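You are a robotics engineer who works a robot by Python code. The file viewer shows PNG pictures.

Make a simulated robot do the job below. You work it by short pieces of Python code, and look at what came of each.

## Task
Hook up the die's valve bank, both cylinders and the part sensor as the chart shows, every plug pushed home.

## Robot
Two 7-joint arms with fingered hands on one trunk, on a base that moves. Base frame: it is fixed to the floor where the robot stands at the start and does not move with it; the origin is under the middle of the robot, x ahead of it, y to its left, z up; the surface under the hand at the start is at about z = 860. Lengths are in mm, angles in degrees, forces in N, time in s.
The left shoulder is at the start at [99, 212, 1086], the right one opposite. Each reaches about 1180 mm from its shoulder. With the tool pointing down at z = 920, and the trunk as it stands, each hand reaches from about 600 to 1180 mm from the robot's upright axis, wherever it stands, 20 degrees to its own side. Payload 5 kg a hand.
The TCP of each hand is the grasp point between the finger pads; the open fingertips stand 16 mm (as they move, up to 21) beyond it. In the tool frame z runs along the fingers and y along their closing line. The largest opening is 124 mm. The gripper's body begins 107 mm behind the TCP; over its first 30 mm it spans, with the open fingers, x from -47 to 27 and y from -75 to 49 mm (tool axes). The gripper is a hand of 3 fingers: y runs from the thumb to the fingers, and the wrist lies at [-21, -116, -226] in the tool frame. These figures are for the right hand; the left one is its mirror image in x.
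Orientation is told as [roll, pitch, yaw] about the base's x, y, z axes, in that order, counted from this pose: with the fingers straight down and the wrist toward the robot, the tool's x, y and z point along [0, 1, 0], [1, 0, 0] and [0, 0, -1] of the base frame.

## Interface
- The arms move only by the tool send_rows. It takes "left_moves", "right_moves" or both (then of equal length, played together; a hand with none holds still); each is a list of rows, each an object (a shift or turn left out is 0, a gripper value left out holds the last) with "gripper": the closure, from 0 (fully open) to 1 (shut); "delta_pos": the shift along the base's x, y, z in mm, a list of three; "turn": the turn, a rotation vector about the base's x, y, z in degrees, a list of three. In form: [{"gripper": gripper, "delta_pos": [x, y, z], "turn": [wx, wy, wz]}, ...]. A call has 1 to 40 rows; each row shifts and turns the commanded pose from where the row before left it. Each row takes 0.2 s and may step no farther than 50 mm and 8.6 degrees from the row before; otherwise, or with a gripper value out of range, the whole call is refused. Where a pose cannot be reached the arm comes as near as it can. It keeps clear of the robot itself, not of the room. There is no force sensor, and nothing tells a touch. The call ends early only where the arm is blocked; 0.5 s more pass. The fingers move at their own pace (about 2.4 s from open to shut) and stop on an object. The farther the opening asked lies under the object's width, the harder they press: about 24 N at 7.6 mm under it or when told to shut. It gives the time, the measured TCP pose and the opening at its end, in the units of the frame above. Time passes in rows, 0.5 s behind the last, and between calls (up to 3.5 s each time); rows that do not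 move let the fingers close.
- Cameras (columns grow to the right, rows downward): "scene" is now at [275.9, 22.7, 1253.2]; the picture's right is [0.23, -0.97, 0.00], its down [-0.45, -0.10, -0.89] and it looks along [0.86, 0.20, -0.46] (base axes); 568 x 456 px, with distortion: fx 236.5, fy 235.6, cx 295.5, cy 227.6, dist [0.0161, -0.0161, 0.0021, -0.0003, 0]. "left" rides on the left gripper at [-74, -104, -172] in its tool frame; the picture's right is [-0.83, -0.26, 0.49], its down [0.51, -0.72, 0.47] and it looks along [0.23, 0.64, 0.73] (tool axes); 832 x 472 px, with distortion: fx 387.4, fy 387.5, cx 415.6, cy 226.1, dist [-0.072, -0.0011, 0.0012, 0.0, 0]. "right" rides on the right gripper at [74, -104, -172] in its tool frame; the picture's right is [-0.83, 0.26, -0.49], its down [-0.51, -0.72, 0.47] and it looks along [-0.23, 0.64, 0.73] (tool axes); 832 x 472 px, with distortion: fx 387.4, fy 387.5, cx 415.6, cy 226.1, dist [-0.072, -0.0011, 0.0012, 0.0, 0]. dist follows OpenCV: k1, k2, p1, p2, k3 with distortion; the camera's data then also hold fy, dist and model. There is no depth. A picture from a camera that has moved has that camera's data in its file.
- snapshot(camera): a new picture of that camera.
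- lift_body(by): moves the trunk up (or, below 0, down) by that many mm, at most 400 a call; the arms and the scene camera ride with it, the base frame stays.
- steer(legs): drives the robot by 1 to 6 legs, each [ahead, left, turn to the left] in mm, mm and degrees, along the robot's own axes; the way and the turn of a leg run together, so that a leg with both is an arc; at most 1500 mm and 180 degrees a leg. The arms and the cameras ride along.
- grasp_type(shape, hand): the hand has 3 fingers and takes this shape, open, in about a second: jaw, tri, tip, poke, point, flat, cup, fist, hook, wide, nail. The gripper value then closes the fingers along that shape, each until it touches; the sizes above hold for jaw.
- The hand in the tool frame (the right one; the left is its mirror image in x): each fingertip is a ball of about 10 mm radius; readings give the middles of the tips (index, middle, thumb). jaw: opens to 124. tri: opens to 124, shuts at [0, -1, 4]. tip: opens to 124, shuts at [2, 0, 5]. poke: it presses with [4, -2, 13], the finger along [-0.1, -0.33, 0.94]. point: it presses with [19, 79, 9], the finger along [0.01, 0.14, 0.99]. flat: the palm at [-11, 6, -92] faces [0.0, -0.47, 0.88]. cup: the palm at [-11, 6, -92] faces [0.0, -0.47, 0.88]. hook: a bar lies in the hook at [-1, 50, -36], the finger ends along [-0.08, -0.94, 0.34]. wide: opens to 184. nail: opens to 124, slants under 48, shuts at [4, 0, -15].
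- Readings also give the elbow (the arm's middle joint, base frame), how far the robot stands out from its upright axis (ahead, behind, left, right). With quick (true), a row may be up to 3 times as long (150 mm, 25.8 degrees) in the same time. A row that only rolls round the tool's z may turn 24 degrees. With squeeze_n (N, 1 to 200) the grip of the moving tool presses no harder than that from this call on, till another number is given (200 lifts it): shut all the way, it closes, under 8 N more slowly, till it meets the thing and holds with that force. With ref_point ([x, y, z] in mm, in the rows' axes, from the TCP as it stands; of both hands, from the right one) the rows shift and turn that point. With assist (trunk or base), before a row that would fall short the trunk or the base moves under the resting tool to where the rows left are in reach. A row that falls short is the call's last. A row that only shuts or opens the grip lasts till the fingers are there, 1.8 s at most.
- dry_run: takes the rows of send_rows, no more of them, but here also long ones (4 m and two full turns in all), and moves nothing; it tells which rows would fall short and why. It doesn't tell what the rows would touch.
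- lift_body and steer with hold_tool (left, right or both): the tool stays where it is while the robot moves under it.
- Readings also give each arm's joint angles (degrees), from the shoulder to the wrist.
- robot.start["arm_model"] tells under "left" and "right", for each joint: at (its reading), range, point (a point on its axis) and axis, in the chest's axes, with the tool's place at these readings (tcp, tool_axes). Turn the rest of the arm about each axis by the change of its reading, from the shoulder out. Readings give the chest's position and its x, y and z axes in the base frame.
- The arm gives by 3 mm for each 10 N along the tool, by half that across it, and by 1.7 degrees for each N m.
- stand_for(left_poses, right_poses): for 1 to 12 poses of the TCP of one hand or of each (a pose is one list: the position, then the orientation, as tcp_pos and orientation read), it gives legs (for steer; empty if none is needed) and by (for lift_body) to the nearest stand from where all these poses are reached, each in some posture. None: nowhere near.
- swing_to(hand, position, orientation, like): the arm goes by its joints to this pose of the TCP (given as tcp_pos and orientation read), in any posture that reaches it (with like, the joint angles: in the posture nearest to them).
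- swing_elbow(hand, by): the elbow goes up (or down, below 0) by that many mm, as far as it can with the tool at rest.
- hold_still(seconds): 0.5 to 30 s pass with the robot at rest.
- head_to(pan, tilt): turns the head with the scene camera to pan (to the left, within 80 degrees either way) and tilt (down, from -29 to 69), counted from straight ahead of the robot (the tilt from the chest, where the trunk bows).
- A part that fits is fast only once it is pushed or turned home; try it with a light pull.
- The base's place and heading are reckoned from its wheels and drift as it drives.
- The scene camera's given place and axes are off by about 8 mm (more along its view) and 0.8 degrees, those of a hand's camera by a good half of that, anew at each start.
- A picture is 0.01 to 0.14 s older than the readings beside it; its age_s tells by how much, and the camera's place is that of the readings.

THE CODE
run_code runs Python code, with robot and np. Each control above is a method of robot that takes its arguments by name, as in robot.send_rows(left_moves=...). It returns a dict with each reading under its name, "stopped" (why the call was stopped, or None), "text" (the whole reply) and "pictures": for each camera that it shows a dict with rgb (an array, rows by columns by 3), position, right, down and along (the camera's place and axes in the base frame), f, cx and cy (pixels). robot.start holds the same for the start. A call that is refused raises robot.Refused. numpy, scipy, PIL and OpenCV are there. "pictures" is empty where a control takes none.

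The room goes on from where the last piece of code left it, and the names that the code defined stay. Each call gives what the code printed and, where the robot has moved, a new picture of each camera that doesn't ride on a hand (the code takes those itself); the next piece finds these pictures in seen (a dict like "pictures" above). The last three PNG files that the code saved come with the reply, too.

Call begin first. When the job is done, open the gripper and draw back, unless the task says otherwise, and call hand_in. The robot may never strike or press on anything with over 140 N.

Request:
begin()

```text
The code runs in /workdir/runs/start0.
clock: 0.0
left_tcp_pos: [667.0, 314.6, 1131.7]
left_orientation: [0.0, -0.1, 0.0]
left_gripper_width: 123.7
left_shape: jaw
left_fingertips: [[-8.6, 70.5, 4.4], [16.4, 71.3, 4.8], [0.2, -72.1, 1.8]]
left_joint angles: [107.9, 52.5, -26.4, 117.2, 67.7, -115.2, 41.8]
left_elbow: [397.3, 581.5, 1022.2]
right_tcp_pos: [720.0, -313.6, 1160.8]
right_orientation: [0.0, 0.0, 0.0]
right_gripper_width: 123.5
right_shape: jaw
right_fingertips: [[9.8, 71.1, 3.6], [-16.6, 72.2, 5.2], [0.2, -72.5, 1.6]]
right_joint angles: [119.2, 53.3, -39.9, 108.0, -110.6, 108.3, -139.9]
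right_elbow: [407.2, -580.9, 1079.2]
trunk travel left (down, up): [-275.0, 288.0]
robot x, y, heading: [2.2, 1.4, -0.1]
stands out: [815.0, 297.0, 679.0, 678.0]
chest position: [82.6, 1.0, 1097.4]
chest axes: [[0.8074, 0.0, -0.59], [0.0, 1.0, 0.0], [0.59, 0.0, 0.8074]]
head pan, tilt: [13.1, 27.5]
at 0 s; pictures: scene
```

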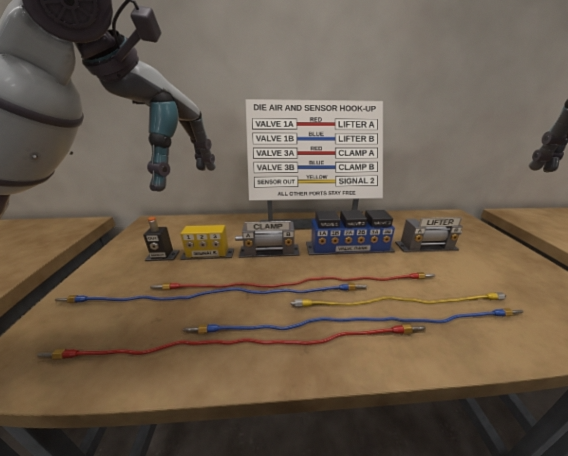

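```python
import numpy as np, cv2
from PIL import Image
print(robot.start.keys())
print(robot.start['text'])
for k,v in robot.start['pictures'].items():
    print(k,{a:b for a,b in v.items() if a!='rgb'})
p=robot.start['pictures']['scene']
Image.fromarray(p['rgb']).resize((568*3,456*3),Image.LANCZOS).save('s0.png')
for c in ['left','right']:
    r=robot.snapshot(camera=c)
    print(r['text'])
    q=r['pictures'][c]
    print({a:b for a,b in q.items() if a!='rgb'})
    Image.fromarray(q['rgb']).save(c+'.png')
print(robot.start['arm_model'])
```

```text
dict_keys(['stopped', 'text', 'clock', 'left_tcp_pos', 'left_orientation', 'left_gripper_width', 'left_shape', 'left_fingertips', 'left_joint angles', 'left_elbow', 'right_tcp_pos', 'right_orientation', 'right_gripper_width', 'right_shape', 'right_fingertips', 'right_joint angles', 'right_elbow', 'trunk travel left (down, up)', 'robot x, y, heading', 'stands out', 'chest position', 'chest axes', 'head pan, tilt', 'pictures', 'arm_model'])
clock: 0.0
left_tcp_pos: [667.0, 314.6, 1131.7]
left_orientation: [0.0, -0.1, 0.0]
left_gripper_width: 123.7
left_shape: jaw
left_fingertips: [[-8.6, 70.5, 4.4], [16.4, 71.3, 4.8], [0.2, -72.1, 1.8]]
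left_joint angles: [107.9, 52.5, -26.4, 117.2, 67.7, -115.2, 41.8]
left_elbow: [397.3, 581.5, 1022.2]
right_tcp_pos: [720.0, -313.6, 1160.8]
right_orientation: [0.0, 0.0, 0.0]
right_gripper_width: 123.5
right_shape: jaw
right_fingertips: [[9.8, 71.1, 3.6], [-16.6, 72.2, 5.2], [0.2, -72.5, 1.6]]
right_joint angles: [119.2, 53.3, -39.9, 108.0, -110.6, 108.3, -139.9]
right_elbow: [407.2, -580.9, 1079.2]
trunk travel left (down, up): [-275.0, 288.0]
robot x, y, heading: [2.2, 1.4, -0.1]
stands out: [815.0, 297.0, 679.0, 678.0]
chest position: [82.6, 1.0, 1097.4]
chest axes: [[0.8074, 0.0, -0.59], [0.0, 1.0, 0.0], [0.59, 0.0, 0.8074]]
head pan, tilt: [13.1, 27.5]
scene {'position': array([ 275.9,   22.7, 1253.2]), 'right': array([ 0.2259, -0.9741,  0.    ]), 'down': array([-0.4493, -0.1042, -0.8873]), 'along': array([ 0.8644,  0.2005, -0.4612]), 'f': 236.5, 'cx': 295.5, 'cy': 227.6, 'fy': 235.6, 'dist': array([ 0.0161, -0.0161,  0.0021, -0.0003,  0.    ]), 'model': 'radial', 'age_s': 0.073}
right {'position': array([ 614.3, -239.2, 1332.8]), 'right': array([ 0.2632, -0.8296,  0.4925]), 'down': array([-0.7209, -0.5083, -0.4711]), 'along': array([ 0.6411, -0.231 , -0.7318]), 'f': 387.4, 'cx': 415.6, 'cy': 226.1, 'fy': 387.5, 'dist': array([-0.072 , -0.0011,  0.0012,  0.    ,  0.    ]), 'model': 'radial', 'age_s': 0.072}
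left {'position': array([ 563.6,  240.8, 1302.7]), 'right': array([-0.2636, -0.8303, -0.4911]), 'down': array([-0.7217,  0.5076, -0.4707]), 'along': array([ 0.64  ,  0.2304, -0.733 ]), 'f': 387.4, 'cx': 415.6, 'cy': 226.1, 'fy': 387.5, 'dist': array([-0.072 , -0.0011,  0.0012,  0.    ,  0.    ]), 'model': 'radial', 'age_s': 0.069}
taken
{'position': array([ 563.6,  240.8, 1302.7]), 'right': array([-0.2636, -0.8303, -0.4911]), 'down': array([-0.7217,  0.5076, -0.4707]), 'along': array([ 0.64  ,  0.2304, -0.733 ]), 'f': 387.4, 'cx': 415.6, 'cy': 226.1, 'fy': 387.5, 'dist': array([-0.072 , -0.0011,  0.0012,  0.    ,  0.    ]), 'model': 'radial', 'age_s': 0.069}
taken
{'position': array([ 614.3, -239.2, 1332.8]), 'right': array([ 0.2632, -0.8296,  0.4925]), 'down': array([-0.7209, -0.5083, -0.4711]), 'along': array([ 0.6411, -0.231 , -0.7318]), 'f': 387.4, 'cx': 415.6, 'cy': 226.1, 'fy': 387.5, 'dist': array([-0.072 , -0.0011,  0.0012,  0.    ,  0.    ]), 'model': 'radial', 'age_s': 0.072}
{'left': {'at': [107.94, 52.5, -26.4, 117.19, 67.69, -115.17, 41.81], 'range': [[-66.0, 170.0], [-23.0, 147.0], [-147.0, 147.0], [2.0, 144.0], [-164.0, 164.0], [-115.0, 115.0], [-172.0, 172.0]], 'point': [[20.0, 127.9, 0.0], [20.0, 211.7, 0.0], [103.1, 325.6, 26.9], [299.2, 581.6, 124.2], [288.8, 517.2, 254.6], [225.3, 336.1, 485.5], [277.9, 336.1, 469.6]], 'axis': [[0.0, -1.0, 0.0], [-0.308, 0.0, 0.9514], [-0.5791, -0.7934, -0.1875], [0.8131, -0.5452, -0.2041], [0.2114, 0.6032, -0.769], [-0.1931, -0.7455, -0.6379], [-0.9571, 0.0, 0.2898]], 'slides': [False, False, False, False, False, False, False], 'tcp': [451.8, 314.7, 371.8], 'tool_axes': [[-0.0001, 1.0, -0.0001], [0.8074, 0.0001, 0.5899], [0.5899, -0.0001, -0.8074]]}, 'right': {'at': [119.23, 53.31, -39.86, 108.01, -110.58, 108.34, -139.87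], 'range': [[-66.0, 170.0], [-23.0, 147.0], [-147.0, 147.0], [2.0, 144.0], [-164.0, 164.0], [-115.0, 115.0], [-172.0, 172.0]], 'point': [[20.0, -128.0, 0.0], [20.0, -211.7, 0.0], [94.8, -326.8, 41.9], [272.1, -581.6, 172.6], [277.9, -518.2, 303.8], [250.5, -334.4, 539.7], [303.2, -334.4, 523.8]], 'axis': [[0.0, -1.0, 0.0], [0.4883, 0.0, -0.8727], [0.5214, -0.8019, 0.2917], [-0.8501, -0.4586, 0.2588], [-0.091, 0.6121, 0.7855], [-0.1867, 0.7643, -0.6172], [0.9571, -0.0001, -0.2897]], 'slides': [False, False, False, False, False, False, False], 'tcp': [477.1, -313.1, 426.0], 'tool_axes': [[0.0, 1.0, -0.0003], [0.8073, 0.0002, 0.5901], [0.5901, -0.0003, -0.8073]]}}
at 0 s; pictures: s0.png, left.png, right.png
```

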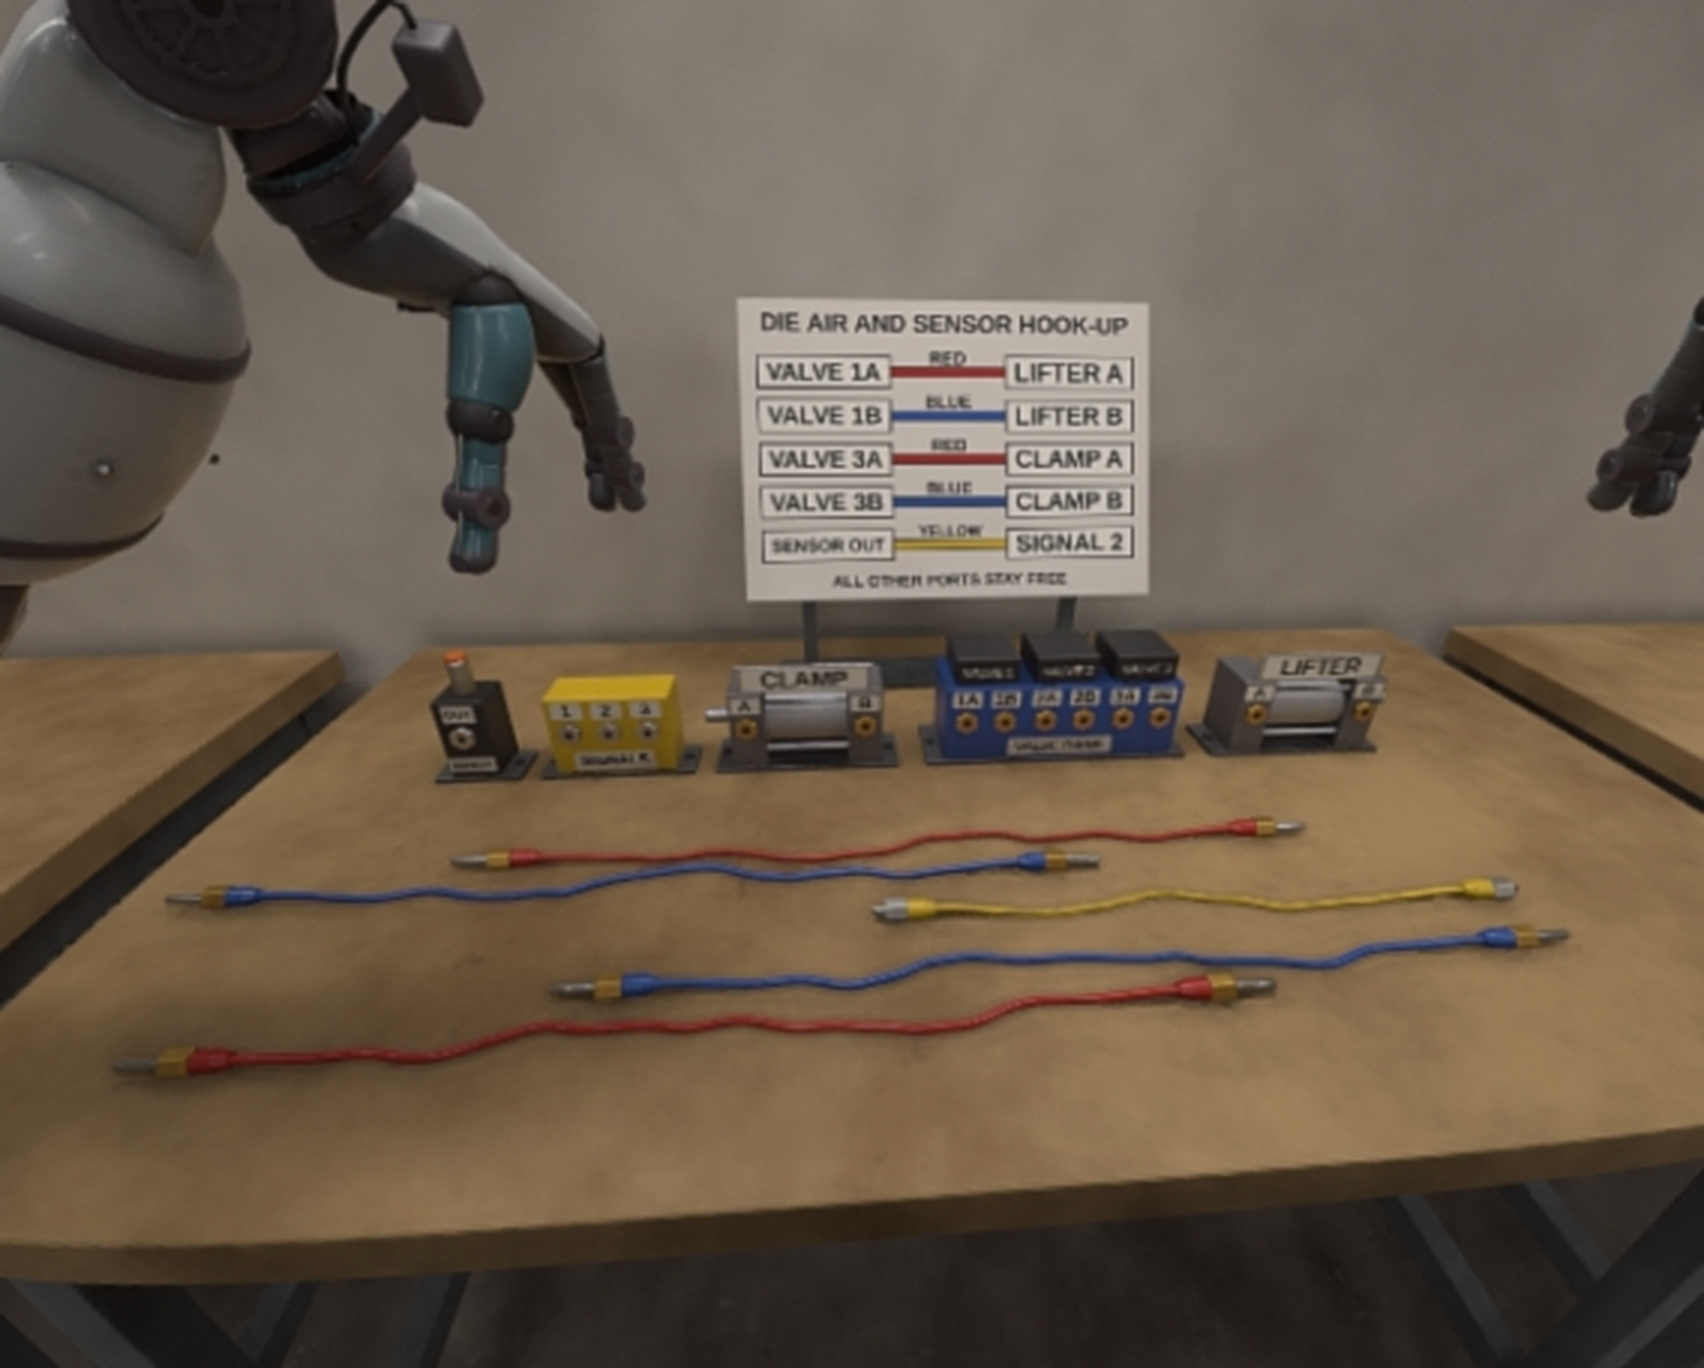

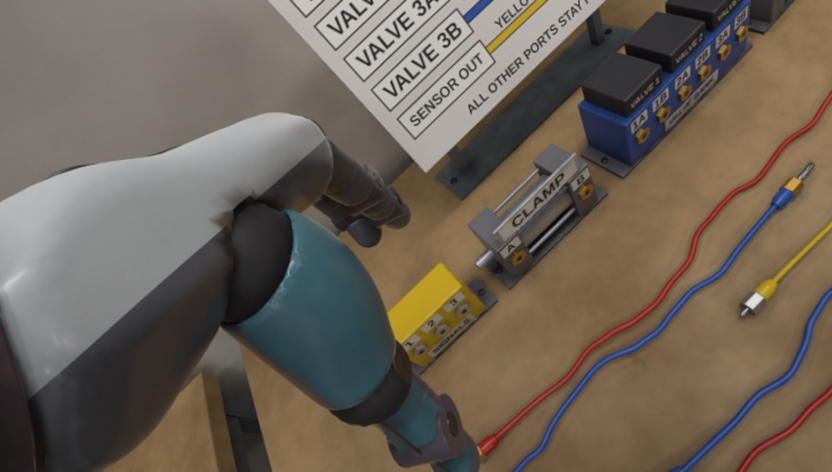

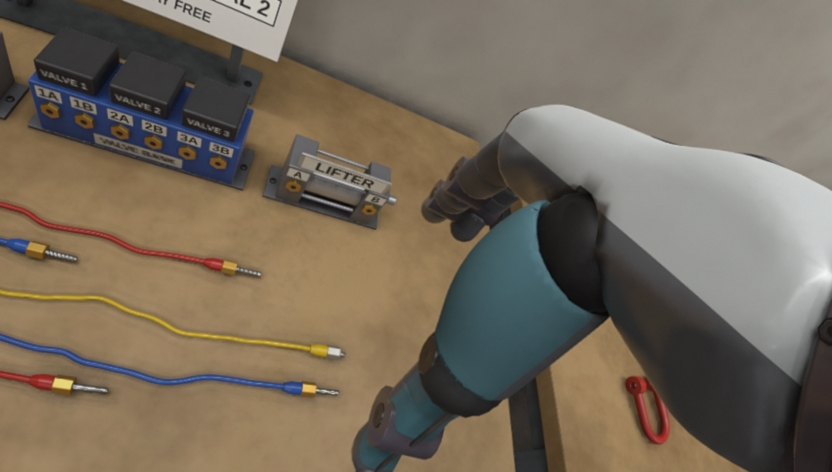

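```python
from scipy.spatial.transform import Rotation as Rot
from PIL import ImageDraw
def K(p): return np.array([[p['f'],0,p['cx']],[0,p.get('fy',p['f']),p['cy']],[0,0,1.]])
def Rc(p): return np.array([p['right'],p['down'],p['along']]).T
def ray(p,u,v):
    n=cv2.undistortPointsIter(np.array([[[u,v]]],float),K(p),np.array(p['dist']),None,None,(3,50,1e-9))[0,0]
    d=Rc(p)@np.array([n[0],n[1],1]); return np.array(p['position']),d/np.linalg.norm(d)
def onz(p,u,v,z):
    o,d=ray(p,u,v); return o+d*(z-o[2])/d[2]
def onx(p,u,v,x):
    o,d=ray(p,u,v); return o+d*(x-o[0])/d[0]
def proj(p,X):
    X=np.atleast_2d(np.array(X,float)); c=(X-np.array(p['position']))@Rc(p)
    uv,_=cv2.projectPoints(c,np.zeros(3),np.zeros(3),K(p),np.array(p['dist'])); return uv[:,0,:].squeeze()
def tri(obs):
    A=np.zeros((3,3));b=np.zeros(3);rs=[]
    for p,u,v in obs:
        o,d=ray(p,u,v);M=np.eye(3)-np.outer(d,d);A+=M;b+=M@o;rs.append((o,M))
    X=np.linalg.solve(A,b)
    return X,[round(float(np.linalg.norm(M@(X-o))),1) for o,M in rs]
np.set_printoptions(precision=1,suppress=True)
S0=robot.start['pictures']['scene'];L0=robot.start['pictures']['left'];R0=robot.start['pictures']['right']
def s3(u,v): return ((u+.5)/3-.5,(v+.5)/3-.5)
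print('1A',tri([(S0,*s3(967,721)),(L0,642,135),(R0,51,110)]))
print('1A',tri([(L0,642,135),(R0,51,110)]))
print('3B',tri([(S0,*s3(1160,716)),(L0,742,34),(R0,218,163)]))
print('LA',tri([(S0,*s3(1256,714)),(R0,293,186)]))
print('LB',tri([(S0,*s3(1364,711)),(R0,369,210)]))
print('CA',tri([(S0,*s3(746,728)),(L0,518,258)]))
print('CB',tri([(S0,*s3(866,725)),(L0,587,192)]))
print('blue tip',tri([(S0,*s3(1098,861)),(L0,812,164),(R0,77,259)]))
for n,pts in dict(red1=[(453,861),(1305,826)],blue1=[(166,900),(1098,861)],yel=[(873,910),(1518,887)],blue2=[(552,989),(1568,935)],red2=[(113,1066),(1275,986)]).items():
    P=[onz(S0,*s3(*q),866) for q in pts]; print(n,P,np.linalg.norm(P[0]-P[1]))
for q in [(462,738),(571,733),(610,732),(648,730)]:
    print(onz(S0,*s3(*q),900))
print('table',[onz(S0,*s3(*q),860) for q in [(0,1245),(1700,1125),(420,648),(1385,630)]])
```

```text
1A (array([849. ,  73.6, 912.2]), [7.5, 4.6, 5.2])
1A (array([850.2,  70.2, 907.3]), [2.3, 2.3])
3B (array([ 902.4, -102.2,  911.2]), [6.3, 4.9, 4.4])
LA (array([ 936.8, -192.4,  908.5]), [3.6, 3.6])
LB (array([ 969.2, -297. ,  908. ]), [3.6, 3.6])
CA (array([772.5, 263.8, 930.5]), [2.2, 2.2])
CB (array([803.8, 164.2, 928.1]), [0.8, 0.8])
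blue tip (array([737.4, -47.2, 866.5]), [5.8, 4.1, 4.1])
red1 [array([625.3, 458.9, 866. ]), array([ 826.2, -214.6,  866. ])] 702.7777880116798
blue1 [array([539.9, 637.2, 866. ]), array([740.4, -41.8, 866. ])] 707.9657444370788
yel [array([648.7, 120. , 866. ]), array([ 783.8, -353. ,  866. ])] 492.0039170003679
blue2 [array([536.3, 305.1, 866. ]), array([ 737. , -362.6,  866. ])] 697.2324808747867
red2 [array([428.6, 522.5, 866. ]), array([ 644.1, -149.7,  866. ])] 705.9318069966953
[741.  540.3 900. ]
[771.5 446.2 900. ]
[781.3 411.2 900. ]
[792.7 377.9 900. ]
table [array([339.1, 481. , 860. ]), array([ 600.3, -363.3,  860. ]), array([975.3, 822. , 860. ]), array([1333.4, -450. ,  860. ])]
at 0 s; pictures: none, as the robot has not moved
```

```python
th=np.radians(17)
def T2B(u,v,z): return np.array([u*np.cos(th)-v*np.sin(th),u*np.sin(th)+v*np.cos(th),z])
def pose(u,v,z,yaw): return [float(a) for a in T2B(u,v,z)]+[0,0,yaw+17]
for name,hand,ps in [
 ('R ins +90','right',[pose(800,v,910,90) for v in (-567,-457,-361,-177,-78,27)]),
 ('R ins -90','right',[pose(800,v,910,-90) for v in (-567,-457,-361,-177)]),
 ('L ins -90','left',[pose(800,v,910,-90) for v in (300,165,27,-78,-177,-214,-361)]),
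 ('L ins +90','left',[pose(800,v,910,90) for v in (300,165,27,-78)]),
 ('R grasp','right',[pose(u,v,875,0) for u,v in ((727,-410),(696,-220),(646,-540),(599,-530),(572,-300))]),
 ('L grasp','left',[pose(u,v,875,0) for u,v in ((732,220),(702,420),(655,-100),(602,100),(562,340))]),
]:
    r=robot.stand_for(**{hand+'_poses':ps}); print(name,r['text'])
```

```text
R ins +90 legs: [[150.0, -75.0, 0.0]]
by: 0.0
R ins -90 legs: [[75.0, 0.0, 0.0]]
by: 0.0
L ins -90 legs: [[75.0, 0.0, 0.0]]
by: 0.0
L ins +90 legs: []
by: 0.0
R grasp legs: []
by: 0.0
L grasp legs: []
by: 100.0
at 0 s; pictures: scene
```

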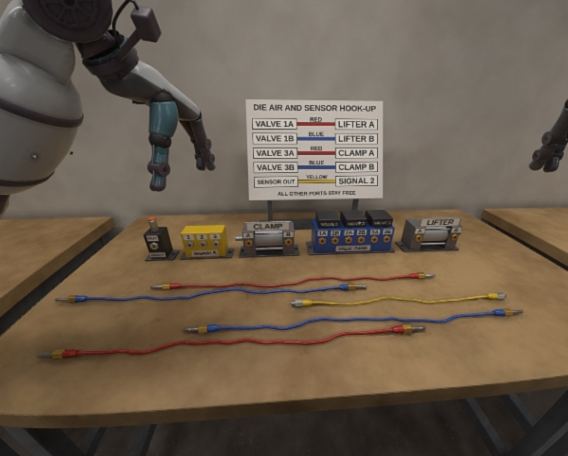

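```python
r=robot.head_to(pan=0,tilt=65)
print(r['text'])
p=robot.snapshot(camera='scene')['pictures']['scene']
Image.fromarray(p['rgb']).resize((568*2,456*2),Image.LANCZOS).save('s0.png')
AM=robot.start['arm_model']
Rt0=np.array([[0,1,0],[1,0,0],[0,0,-1.]]).T
def ori2R(o): return Rot.from_euler('xyz',o,degrees=True).as_matrix()@Rt0
def R2ori(R): return Rot.from_matrix(R@Rt0.T).as_euler('xyz',degrees=True)
def fk(hand,q):
    m=AM[hand];R=np.eye(3);t=np.zeros(3);pts=[]
    for i in range(7):
        a=np.array(m['axis'][i]);a=a/np.linalg.norm(a);p=np.array(m['point'][i])
        pts.append(R@p+t)
        Ri=Rot.from_rotvec(a*np.radians(q[i]-m['at'][i])).as_matrix()
        t=t+R@(p-Ri@p);R=R@Ri
    return R@np.array(m['tcp'])+t,R@np.array(m['tool_axes']).T,pts
C=np.array(r['chest axes']).T;c0=np.array(r['chest position'])
for h in ['left','right']:
    P,R,pts=fk(h,r[h+'_joint angles']);print(C@P+c0,R2ori(C@R),[C@x+c0 for x in pts])
```

```text
clock: 1.4
left_tcp_pos: [666.9, 314.5, 1131.7]
left_orientation: [0.0, -0.1, 0.0]
left_gripper_width: 123.7
left_shape: jaw
left_fingertips: [[-8.6, 70.5, 4.4], [16.4, 71.3, 4.8], [0.2, -72.1, 1.8]]
left_joint angles: [107.9, 52.5, -26.4, 117.2, 67.7, -115.2, 41.8]
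left_elbow: [397.3, 581.5, 1022.2]
right_tcp_pos: [720.0, -313.6, 1160.8]
right_orientation: [0.0, 0.0, 0.0]
right_gripper_width: 123.6
right_shape: jaw
right_fingertips: [[9.8, 71.1, 3.6], [-16.6, 72.2, 5.2], [0.2, -72.5, 1.6]]
right_joint angles: [119.2, 53.3, -39.9, 108.0, -110.6, 108.3, -139.9]
right_elbow: [407.2, -580.9, 1079.2]
trunk travel left (down, up): [-275.0, 288.0]
robot x, y, heading: [2.2, 1.4, -0.1]
stands out: [815.0, 297.0, 679.0, 678.0]
chest position: [82.6, 1.0, 1097.4]
chest axes: [[0.8074, 0.0, -0.59], [0.0, 1.0, 0.0], [0.59, 0.0, 0.8074]]
head pan, tilt: [0.0, 64.8]
[ 666.6  315.7 1130.6] [ 0.   0.1 -0. ] [array([  98.7,  128.9, 1085.6]), array([  98.7,  212.7, 1085.6]), array([ 181.7,  326.6, 1058.2]), array([ 397.4,  582.6, 1020.9]), array([ 466. ,  518.2, 1132.3]), array([ 551.1,  337.1, 1356.1]), array([ 584.1,  337.1, 1312.2])]
[ 719.5 -311.9 1159.3] [-0.  0.  0.] [array([  98.7, -127. , 1085.6]), array([  98.7, -210.7, 1085.6]), array([ 183.9, -325.8, 1075.3]), array([ 404.2, -580.5, 1076. ]), array([ 486.4, -517.1, 1178.4]), array([ 603.7, -333.2, 1384.9]), array([ 636.8, -333.2, 1340.9])]
at 1 s; pictures: scene, s0.png
```

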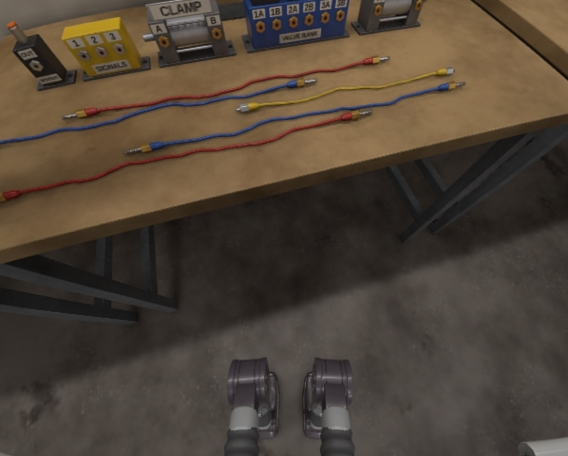

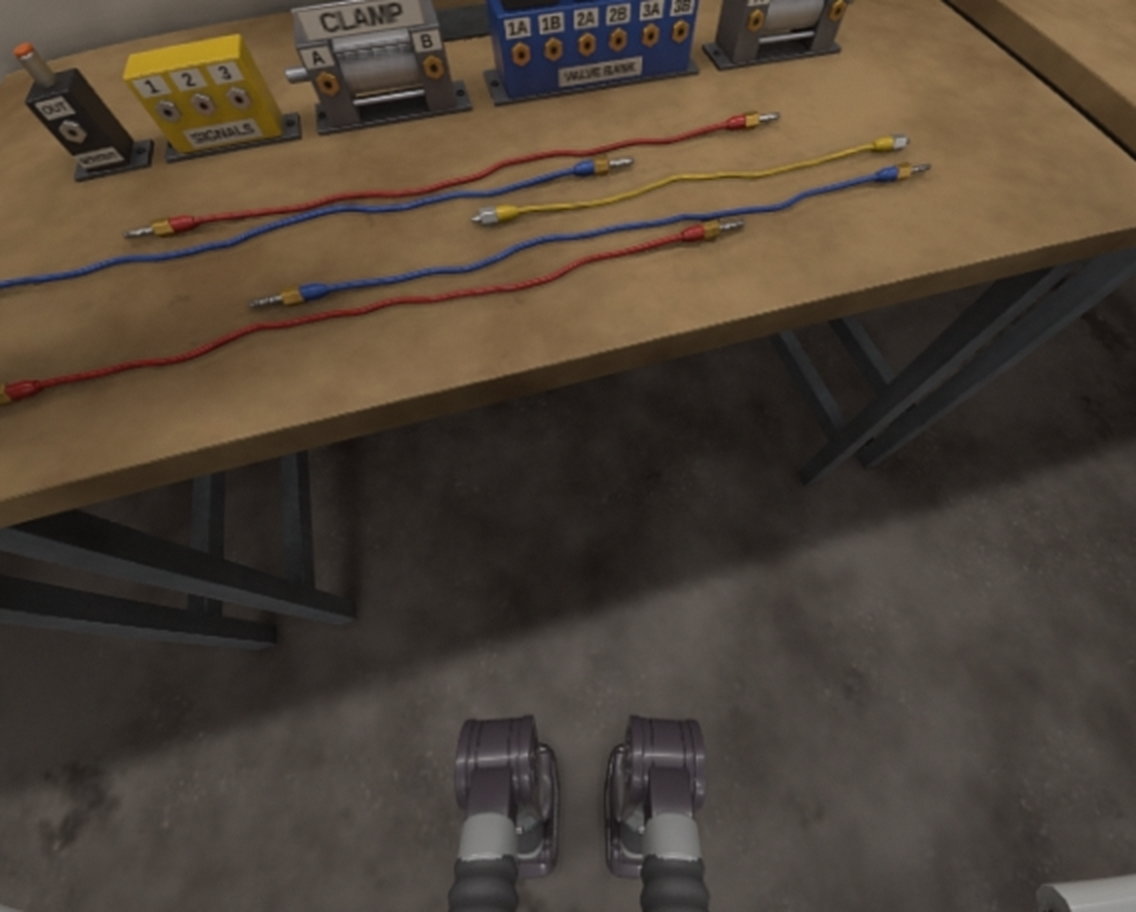

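```python
from scipy.optimize import least_squares
import time
def rodr(a,t):
    Kk=np.array([[0,-a[2],a[1]],[a[2],0,-a[0]],[-a[1],a[0],0]]);return np.eye(3)+np.sin(t)*Kk+(1-np.cos(t))*Kk@Kk
MD={h:(np.array([np.array(a)/np.linalg.norm(a) for a in AM[h]['axis']]),np.array(AM[h]['point']),np.array(AM[h]['at']),np.array(AM[h]['range'])) for h in AM}
def fkj(hand,q):
    ax,pt,at,rg=MD[hand];R=np.eye(3);t=np.zeros(3);P=[];A=[]
    for i in range(7):
        P.append(R@pt[i]+t);A.append(R@ax[i])
        Ri=rodr(ax[i],np.radians(q[i]-at[i]));t=t+R@(pt[i]-Ri@pt[i]);R=R@Ri
    p=R@np.array(AM[hand]['tcp'])+t;P=np.array(P);A=np.array(A)
    J=np.vstack([np.cross(A,p-P).T,A.T*200])
    return p,R@np.array(AM[hand]['tool_axes']).T,J,P
def ik(hand,p,R,q0,C,c0,margin=3,it=60):
    pc=C.T@(np.array(p)-c0);Rr=C.T@R;q=np.array(q0,float);rg=MD[hand][3]
    for k in range(it):
        pp,RR,J,_=fkj(hand,q)
        e=np.r_[pc-pp,200*cv2.Rodrigues(Rr@RR.T)[0].ravel()]
        if np.linalg.norm(e)<0.5:break
        Jm=J.copy()
        for _ in range(3):
            dq=np.degrees(Jm.T@np.linalg.solve(Jm@Jm.T+100*np.eye(6),e))
            bad=((q<=rg[:,0]+margin+.01)&(dq<0))|((q>=rg[:,1]-margin-.01)&(dq>0))
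            if not bad.any():break
            Jm[:,bad]=0
        dq*=min(1,15/max(1e-6,np.abs(dq).max()));q=np.clip(q+dq,rg[:,0]+margin,rg[:,1]-margin)
    return q,np.linalg.norm(e)
t0=time.time()
qR=r['right_joint angles']
for yaw in (0,45,90,-45,-90):
    print('right yaw',yaw,' cols y=',list(range(-500,301,100)))
    for x in (800,700,600,500,400):
        s=''
        for y in range(-500,301,100):
            q,e=ik('right',[x,y,910],ori2R([0,0,yaw]),qR,C,c0)
            s+='%4d'%e
        print(x,s)
print(time.time()-t0)
```

```text
right yaw 0  cols y= [-500, -400, -300, -200, -100, 0, 100, 200, 300]
800    0   0   0   0   0   0   0   0   0
700    0   0   0   0   0   0   0   0   0
600    0   0   0   0   0   0   0   0   0
500    0  11  41  53  45  19   0   0   0
400    6  56  96 114 102  66  18   0   0
right yaw 45  cols y= [-500, -400, -300, -200, -100, 0, 100, 200, 300]
800   99  71  61  27   0   0   0   0   0
700   96  63  32   3   0   0   0   0   0
600    0  60  23   0   0   0   0   0   0
500    0   1  19  16  23  12   0   0   0
400  112  76  65  76  84  68  34   0   0
right yaw 90  cols y= [-500, -400, -300, -200, -100, 0, 100, 200, 300]
800  218 189 161 135 115 100 144 145 170
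700  228 193 158 126 100  87 148 126  89
600   20 193 153 116  84  60  48  69  66
500  235 188 144 105 107  45  22   0   0
400  227 173 124  85  56  32   0   0   0
right yaw -45  cols y= [-500, -400, -300, -200, -100, 0, 100, 200, 300]
800    0   0   0   0   0   0   0   0   0
700    0   0   0   0   0   0   0   0   0
600    0   0   0   0   0   0   0   0   0
500    0  28  41  36  12   0   0   0   0
400   44  82 102  94  63  17   0   0   0
right yaw -90  cols y= [-500, -400, -300, -200, -100, 0, 100, 200, 300]
800    0   0   0   0   0   0   0   0  34
700    0   0   0   0   0   0   0   0  13
600    0   0   0   0   0   0   0   0   1
500    0  18   0   0   0   0   0   0   0
400   26  76  56  41   8   0   0   0   9
6.322021245956421
at 1 s; pictures: none, as the robot has not moved
```

```python
rng=np.random.default_rng(0)
def ikall(hand,p,R,C,c0,n=12):
    rg=MD[hand][3];out=[]
    for k in range(n):
        q0=rg[:,0]+(rg[:,1]-rg[:,0])*rng.uniform(.1,.9,7)
        q,e=ik(hand,p,R,q0,C,c0,it=50)
        if e<1: out.append(q)
    return out
for hand,yaw,p in [('right',90,[700,-300,910]),('right',90,[700,-50,910]),('right',-90,[700,-300,910]),('right',0,[600,-300,875]),('left',-90,[700,100,910]),('left',90,[700,100,910])]:
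    print(hand,yaw,p)
    for q in ikall(hand,p,ori2R([0,0,yaw]),C,c0,16):
        print('  ',q,C@fkj(hand,q)[3][3]+c0)
```

```text
right 90 [700, -300, 910]
   [ 166.5   56.4 -139.7   98.2  -33.    59.4  104. ] [ 332.8 -596.6 1248.3]
   [ 158.7  -19.6  127.7   98.2 -102.9  -96.9 -154. ] [ 498.6  -76.9 1314.4]
   [ 158.2  -19.9  127.    98.2 -102.4  -97.5 -154.2] [ 499.8  -74.6 1311.1]
   [-16.3 121.8  44.8  98.2 -36.1  60.8 106.3] [ 331.6 -603.7 1232.1]
   [-12.1 124.5  38.   98.2 -31.3  58.7 102.7] [ 333.5 -592.5 1256.8]
   [ -5.3 131.3  25.   98.2 160.7 -55.  -86.6] [ 339.8 -559.9 1309.4]
   [ 89.6  52.  -30.8  98.2 101.9 -98.2 -49.9] [ 365.2 -576.6  926.5]
   [ -0.1 144.    8.9  98.2   2.4  52.9  75.9] [ 358.2 -487.4 1379.3]
   [118.   64.  -73.3  98.2 -61.5  79.  123.1] [ 338.1 -625.8 1061.8]
   [-12.9 123.9  39.4  98.2 -32.3  59.1 103.5] [ 332.9 -595.  1251.7]
   [ 159.4  -19.   128.8   98.2 -103.6  -96.  -153.9] [ 496.9  -81.1 1319.7]
right 90 [700, -50, 910]
   [105.4  39.1 -55.6 103.6  97.5 -81.7 -30.2] [ 470.5 -489.4  966.2]
   [  86.6   18.9  -23.3  103.6   76.9 -109.5  -31.6] [ 472.2 -352.4  819.9]
   [ 162.4   35.  -133.8  103.6  -28.7   40.4  119. ] [ 441.4 -464.  1306.1]
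   [-20.9 142.6  51.2 103.6 145.  -42.5 -56.1] [ 444.2 -478.8 1283. ]
   [111.1  41.7 -63.7 103.6 -78.5  76.2 148.9] [ 468.5 -505.  1002.6]
   [-42.4 135.3  80.9 103.6 -59.9  56.6 140.8] [ 457.6 -522.  1152.6]
   [  85.8   16.9  -21.2  103.6 -104.9  111.7  147.9] [ 471.9 -337.6  812.1]
   [-61.6 136.2 106.4 103.6 106.5 -70.3 -32.7] [ 466.  -516.8 1045.7]
   [ 91.1  26.7 -32.8 103.6 -95.9 100.1 150.1] [ 473.2 -408.4  860. ]
   [102.8  37.6 -51.8 103.6 -84.5  84.4 150.1] [ 471.2 -480.3  948.6]
right -90 [700, -300, 910]
   [-18.3 138.2  50.  110.7  90.4 -99.9 147.9] [ 417.1 -509.1 1284.9]
   [ 149.3   47.3 -113.2  110.8   83.3 -111.1  147.3] [ 424.8 -540.1 1209.5]
   [ 149.8   47.1 -113.9  110.8   83.6 -110.7  147.3] [ 424.7 -539.1 1212.6]
   [ 148.9   47.4 -112.6  110.7   83.1 -111.4  147.2] [ 425.3 -540.5 1207.2]
   [-10.8 144.   39.  110.8 -84.2  91.1 -32.5] [ 410.6 -473.7 1338.2]
   [ 148.4   47.5 -112.   110.7  -97.2  111.8  -32.8] [ 425.5 -541.3 1204.6]
   [-10.9 144.   39.1 110.8  95.8 -91.2 147.4] [ 410.9 -473.6 1337.8]
   [ 152.    46.4 -116.7  110.7   84.7 -108.9  147.5] [ 423.5 -535.2 1224.9]
   [-10.9 144.   39.1 110.7  95.8 -91.2 147.4] [ 411.  -473.6 1337.7]
   [-10.9 144.   39.1 110.8 -84.3  91.2 -32.6] [ 410.9 -473.6 1337.8]
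right 0 [600, -300, 875]
   [ 86.6  76.1 -44.5 137.6  57.9 -80.7  57.3] [ 222.7 -669.  1016.3]
   [-18.8 102.2  54.6 137.6  60.3 -66.2  66.3] [ 216.9 -672.1 1142.9]
   [  59.3   40.8   -1.   137.6   42.8 -112.    32. ] [ 274.3 -523.   766.5]
   [125.   79.9 -86.4 137.6  59.4 -72.8  62.3] [ 217.8 -675.4 1085.4]
   [  8.1 112.5  22.4 137.6  60.5 -54.3  74.1] [ 220.1 -647.5 1242.7]
   [ -11.8  103.4   46.8  137.6 -119.5   64.3 -112.6] [ 216.8 -669.9 1158.8]
   [  59.3   40.8   -0.9  137.6   42.8 -112.    32. ] [ 274.2 -522.8  766.2]
   [  59.3   41.    -1.1  137.6   42.9 -111.8   32.1] [ 274.  -524.   767.3]
   [ -7.7 104.5  42.1 137.6  60.6 -63.   68.3] [ 217.1 -667.9 1170.2]
left -90 [700, 100, 910]
   [-26.2 134.9  58.8 103.8 136.4 -49.1 -53.2] [ 425.7  530.  1236.1]
   [ 151.2   46.2 -117.5  103.9  133.4  -50.7  -51.1] [ 426.8  535.8 1220.5]
   [-35.1 132.   71.1 103.8 -52.6  54.5 133. ] [ 429.6  545.4 1185.8]
   [ 94.9  36.7 -39.3 103.8  92.4 -93.3 -32.8] [452.6 480.4 902.9]
   [  88.9   29.3  -28.4  103.8   85.5 -102.8  -32.9] [456.8 431.9 853.4]
   [  85.2   21.6  -19.5  103.9   78.7 -111.8  -34.3] [460.  377.7 816.4]
   [117.8  48.3 -72.8 103.9 -71.2  71.7 143.2] [ 440.8  546.9 1046.2]
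   [ 154.3   44.9 -121.9  103.8  137.   -48.8  -53.6] [ 425.5  528.8 1238.9]
   [-14.3 142.4  40.9 103.8 155.6 -42.1 -67.7] [ 419.6  485.8 1315.1]
   [-17.5 139.8  46.1 103.8 149.  -43.9 -62.6] [ 421.4  502.  1291.6]
   [ 93.5  35.3 -37.  103.8 -89.   95.2 147.3] [453.5 471.5 892.3]
left 90 [700, 100, 910]
   [ 166.3   13.6 -135.1  103.7  -68.7   88.8  -23. ] [ 475.4  300.9 1369.4]
   [ 148.9   24.6 -112.1  103.7  -83.2  109.4  -17.8] [ 517.9  381.8 1246.6]
   [ 147.4   25.2 -110.2  103.7  -84.3  111.   -17.6] [ 520.3  385.6 1235.9]
at 1 s; pictures: none, as the robot has not moved
```

```python
def show(r,keys=None):
    if r['stopped']: print('STOPPED',r['stopped'])
    for h in ('left','right'):
        print(h,r[h+'_tcp_pos'],r[h+'_orientation'],'w',r[h+'_gripper_width'],'q',r[h+'_joint angles'],'elb',r[h+'_elbow'])
    print('t',r['clock'],'base',r['robot x, y, heading'],'chest',r['chest position'])
r=robot.swing_to(hand='right',position=[690,-313,1160],orientation=[0,0,0],like=[118,55,-42,112,68,-107,42]);show(r)
r=robot.steer(legs=[[0,0,17],[0,-170,0]]);show(r)
r=robot.head_to(pan=0,tilt=35);show(r)
```

```text
left [666.8, 314.7, 1131.5] [0.0, -0.1, 0.0] w 123.7 q [107.7, 52.7, -26.5, 117.3, 67.7, -114.9, 41.8] elb [395.3, 585.1, 1024.3]
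right [689.9, -313.4, 1161.7] [-0.1, -0.2, 0.2] w 123.8 q [147.7, 64.8, -77.2, 112.2, 83.4, -91.3, 46.4] elb [312.0, -626.9, 1180.3]
t 8.3 base [2.2, 1.4, -0.1] chest [82.8, 0.4, 1099.1]
left [596.8, 328.8, 1132.4] [0.2, 0.0, 16.9] w 123.7 q [107.7, 52.7, -26.6, 117.3, 67.6, -114.9, 41.8] elb [256.6, 508.4, 1022.8]
right [800.5, -265.9, 1158.7] [0.2, 0.0, 16.9] w 123.8 q [147.6, 64.9, -77.1, 112.1, 83.6, -91.2, 46.5] elb [531.4, -677.9, 1180.8]
t 11.3 base [48.0, -163.3, 17.1] chest [127.5, -142.2, 1099.4]
left [594.5, 331.2, 1132.4] [0.1, 0.0, 16.9] w 123.7 q [107.7, 52.7, -26.5, 117.3, 67.7, -114.9, 41.9] elb [256.9, 509.4, 1025.7]
right [799.4, -264.0, 1161.0] [0.1, 0.0, 16.9] w 123.8 q [147.6, 64.9, -77.2, 112.1, 83.5, -91.3, 46.5] elb [532.2, -673.1, 1179.6]
t 12.6 base [48.0, -165.5, 17.0] chest [127.5, -140.6, 1099.8]
at 13 s; pictures: scene
```

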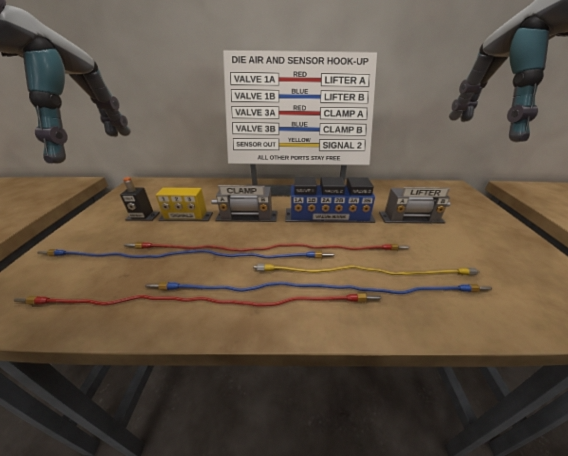

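```python
RB=Rot.from_euler('z',17,degrees=True).as_matrix()   # table->base
ST={'r':r}
def upd(r):
    if 'left_tcp_pos' in r: ST['r']=r
    return r
def cur(h):
    r=ST['r'];return RB.T@np.array(r[h+'_tcp_pos']),RB.T@ori2R(r[h+'_orientation'])
def sh(hs=('left','right')):
    r=ST['r']
    if isinstance(hs,str):hs=[hs]
    if r['stopped']: print('STOPPED',r['stopped'])
    for h in hs:
        p,R=cur(h);print(h,p,R2ori(R),'w',r[h+'_gripper_width'],'q',r[h+'_joint angles'],'elb',RB.T@np.array(r[h+'_elbow']))
def O(roll=0,pitch=0,yaw=0): return ori2R([roll,pitch,yaw])
def mkrows(p0,R0,p1,R1,step=30,rot=6,n=None):
    d=np.array(p1,float)-p0;w=Rot.from_matrix(R1@R0.T).as_rotvec(degrees=True)
    if n is None:n=max(1,int(np.ceil(np.linalg.norm(d)/step)),int(np.ceil(np.linalg.norm(w)/rot)))
    return [{'delta_pos':(RB@d/n).tolist(),'turn':(RB@w/n).tolist()} for _ in range(n)]
def send(h,rows,**kw):
    for i in range(0,len(rows),40):
        r=upd(robot.send_rows(**{h+'_moves':rows[i:i+40]},**kw))
        if r['stopped']: print('STOPPED',r['stopped']);raise RuntimeError(r['stopped'])
    return r
def pathrows(h,wps,step=30,rot=6):
    p,R=cur(h);rows=[]
    for p1,R1 in wps:
        p1=p if p1 is None else np.array(p1,float);R1=R if R1 is None else R1
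        rows+=mkrows(p,R,p1,R1,step,rot);p,R=p1,R1
    return rows
def go(h,p=None,R=None,step=30,rot=6,**kw): return send(h,pathrows(h,[(p,R)],step,rot),**kw)
def dry(h,wps):
    rows=pathrows(h,wps,150,25);r=robot.dry_run(**{h+'_moves':rows});print(r['text']);return r
def rel(h,d,step=30,**kw):
    return send(h,mkrows(np.zeros(3),np.eye(3),d,np.eye(3),step),**kw)
def totab(p):
    q=dict(p)
    for k in ('position','right','down','along'): q[k]=RB.T@np.array(p[k])
    return q
PICS=[]
def snap(c,name=None,scale=1):
    rr=robot.snapshot(camera=c);q=totab(rr['pictures'][c]);q['cam']=c;q['id']=len(PICS)
    q['pose']={h:cur(h) for h in ('left','right')};q['raw']={k:q[k].copy() for k in ('position','right','down','along')}
    q['reading']={k:v for k,v in ST['r'].items() if k not in('pictures','text')}
    PICS.append(q)
    if name:
        im=Image.fromarray(q['rgb'])
        if scale!=1: im=im.resize((int(im.width*scale),int(im.height*scale)),Image.LANCZOS)
        im.save(name+'.png')
    return q
dry('left',[([680,60,1010],O())]);dry('right',[([680,-400,1010],O())])
go('left',[680,60,1010],O());go('right',[680,-420,1010],O());sh()
a=snap('left','a',2);b=snap('right','b',2)
```

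```text
every row is in reach
left fingertips at the last pose, as now bent (base frame): [[704.0, 267.0, 1005.0], [698.0, 291.0, 1004.0], [565.0, 234.0, 1007.0]]
every row is in reach
right fingertips at the last pose, as now bent (base frame): [[833.0, -155.0, 1005.0], [841.0, -178.0, 1004.0], [699.0, -205.0, 1007.0]]
left [ 679.8   58.3 1009.7] [ 0.1  0.  -0.1] w 123.7 q [106.9, 56.0, -47.2, 124.9, 62.9, -99.5, 55.2] elb [ 379.6  421.7 1022.8]
right [ 678.2 -419.3 1009.9] [ 0.1  0.  -0. ] w 123.8 q [136.0, 65.0, -82.4, 124.7, 71.1, -82.6, 60.2] elb [ 324.8 -800.3 1140.5]
at 17 s; pictures: scene, a.png, b.png
```

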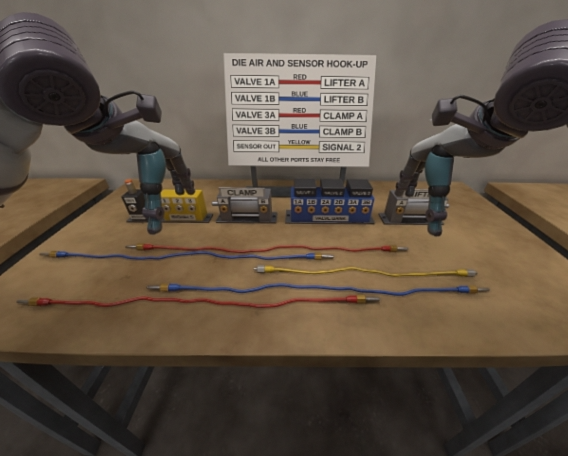

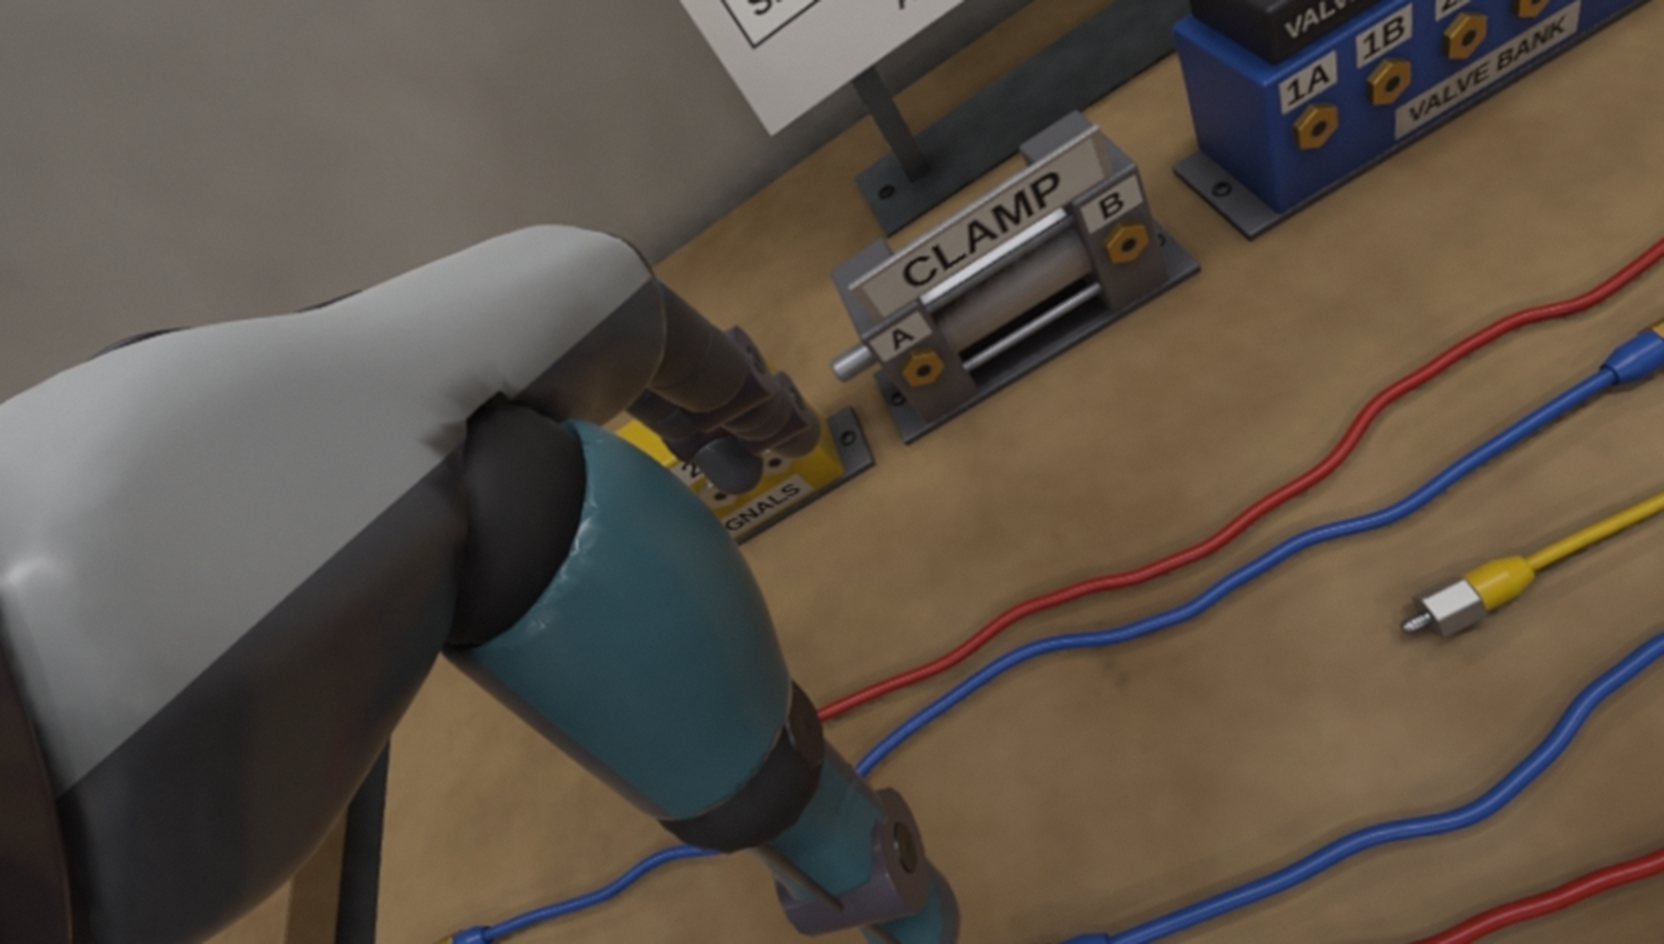

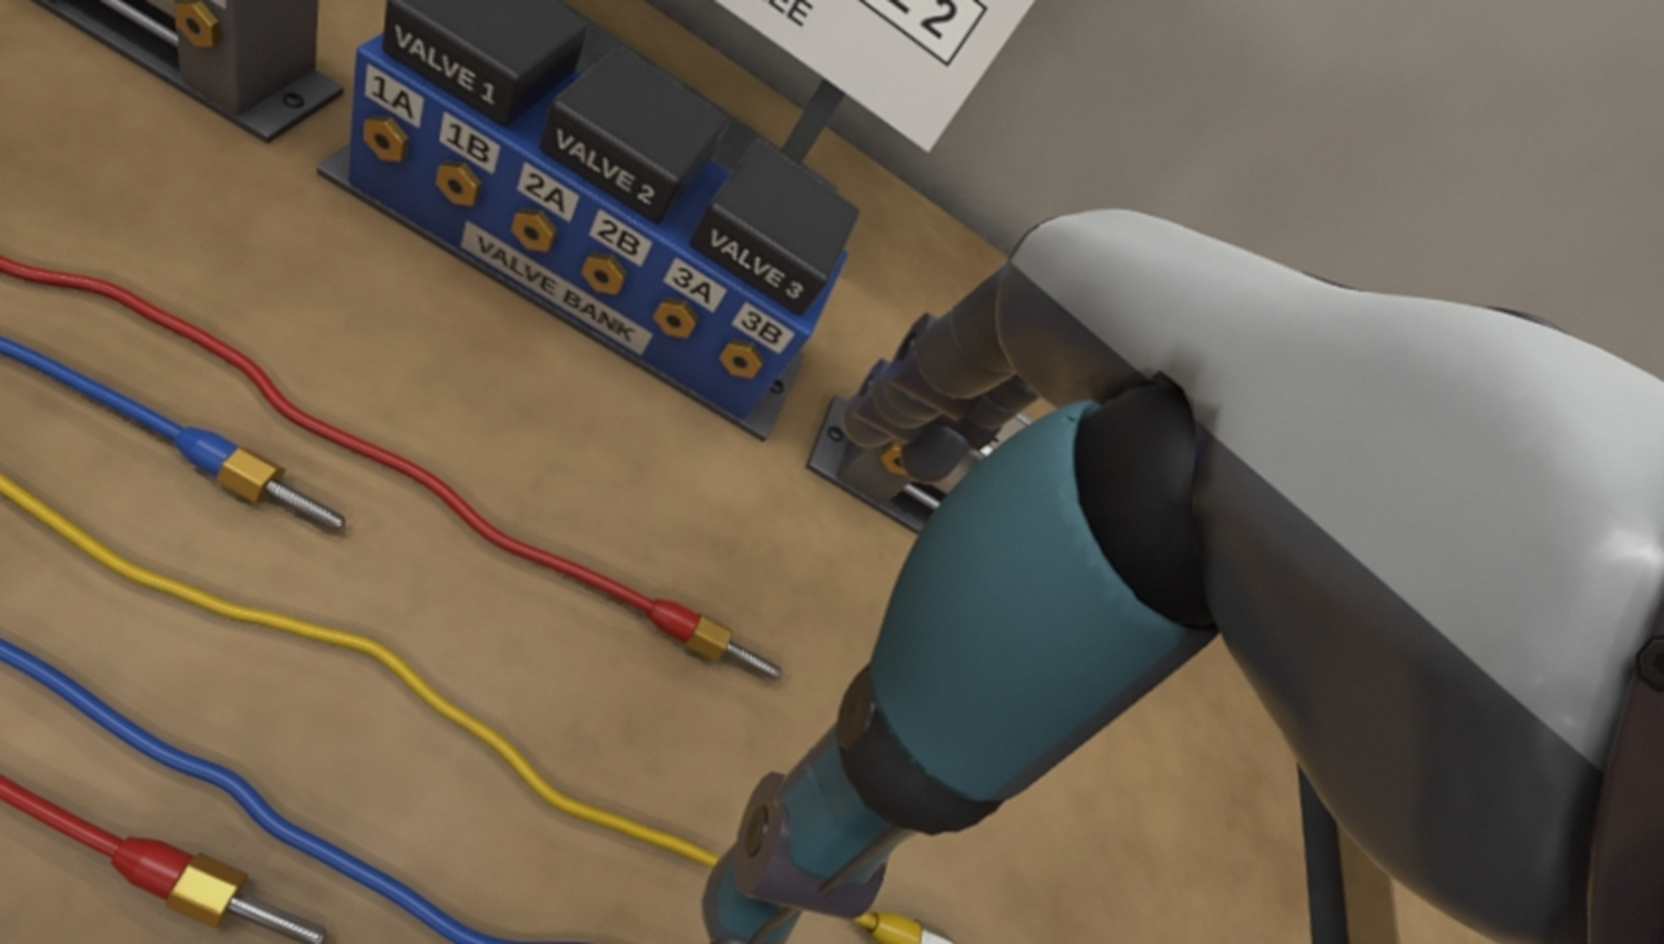

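```python
MOUNT={}
for h,p in (('left',L0),('right',R0)):
    R=ori2R(robot.start[h+'_orientation']);t=np.array(robot.start[h+'_tcp_pos'])
    MOUNT[h]=(R.T@(np.array(p['position'])-t),R.T@Rc(p))
    print(h,MOUNT[h])
def viewpose(h,target,dist,R,uv=None):
    if uv is None: uv=(280,220) if h=='right' else (551,220)
    t,Rm=MOUNT[h];d=np.array([(uv[0]-415.6)/387.4,(uv[1]-226.1)/387.4,1]);d/=np.linalg.norm(d)
    cam=np.array(target,float)-dist*(R@Rm@d)
    return cam-R@t,R
def handpts(h,p,R):
    s=1 if h=='right' else -1
    P=np.array([[9,71,4],[-16,72,5],[0,-72,2],[74,-104,-172],[-21,-116,-226]],float)*[s,1,1]
    return P@R.T+p
VB=np.array([833,-270,910.])
for R in [O(0,-30,0),O(0,-30,20),O(-20,-35,0),O(0,-15,40),O(20,-20,-10)]:
    p,R=viewpose('right',VB,290,R);print(R2ori(R),p);print(handpts('right',p,R))
```

```text
left (array([ -73.8, -103.1, -171.2]), array([[-0.8,  0.5,  0.2],
       [-0.3, -0.7,  0.6],
       [ 0.5,  0.5,  0.7]]))
right (array([  74.4, -105.7, -172. ]), array([[-0.8, -0.5, -0.2],
       [ 0.3, -0.7,  0.6],
       [-0.5,  0.5,  0.7]]))
[  0. -30.   0.] [ 755.  -362.8  949.8]
[[ 818.5 -353.8  981.8]
 [ 819.9 -378.8  981.4]
 [ 693.7 -362.8  912. ]
 [ 578.9 -288.8 1046.7]
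 [ 541.6 -383.8 1087.5]]
[  0. -30.  20.] [ 791.5 -383.9  949.8]
[[ 848.1 -353.7  981.8]
 [ 857.9 -376.8  981.4]
 [ 733.8 -404.9  912. ]
 [ 600.7 -374.6 1046.7]
 [ 598.1 -476.7 1087.5]]
[-20. -35.  -0.] [ 736.2 -332.1  965.2]
[[ 798.3 -325.  1000.3]
 [ 794.7 -348.9 1007.1]
 [ 678.3 -332.8  922.4]
 [ 572.8 -203.8 1017.2]
 [ 515.2 -274.6 1078.5]]
[ -0. -15.  40.] [ 842.9 -382.9  968.6]
[[ 890.4 -331.3  983.1]
 [ 907.4 -349.6  982.4]
 [ 790.  -427.3  948. ]
 [ 684.2 -419.4 1107.8]
 [ 725.7 -508.6 1156.9]]
[ 20. -20. -10.] [ 756.8 -370.7  928.7]
[[ 824.5 -372.6  952.4]
 [ 824.6 -396.1  943.8]
 [ 691.  -358.4  902.3]
 [ 599.5 -332.  1068.8]
 [ 563.5 -435.1 1081.8]]
at 17 s; pictures: none, as the robot has not moved
```

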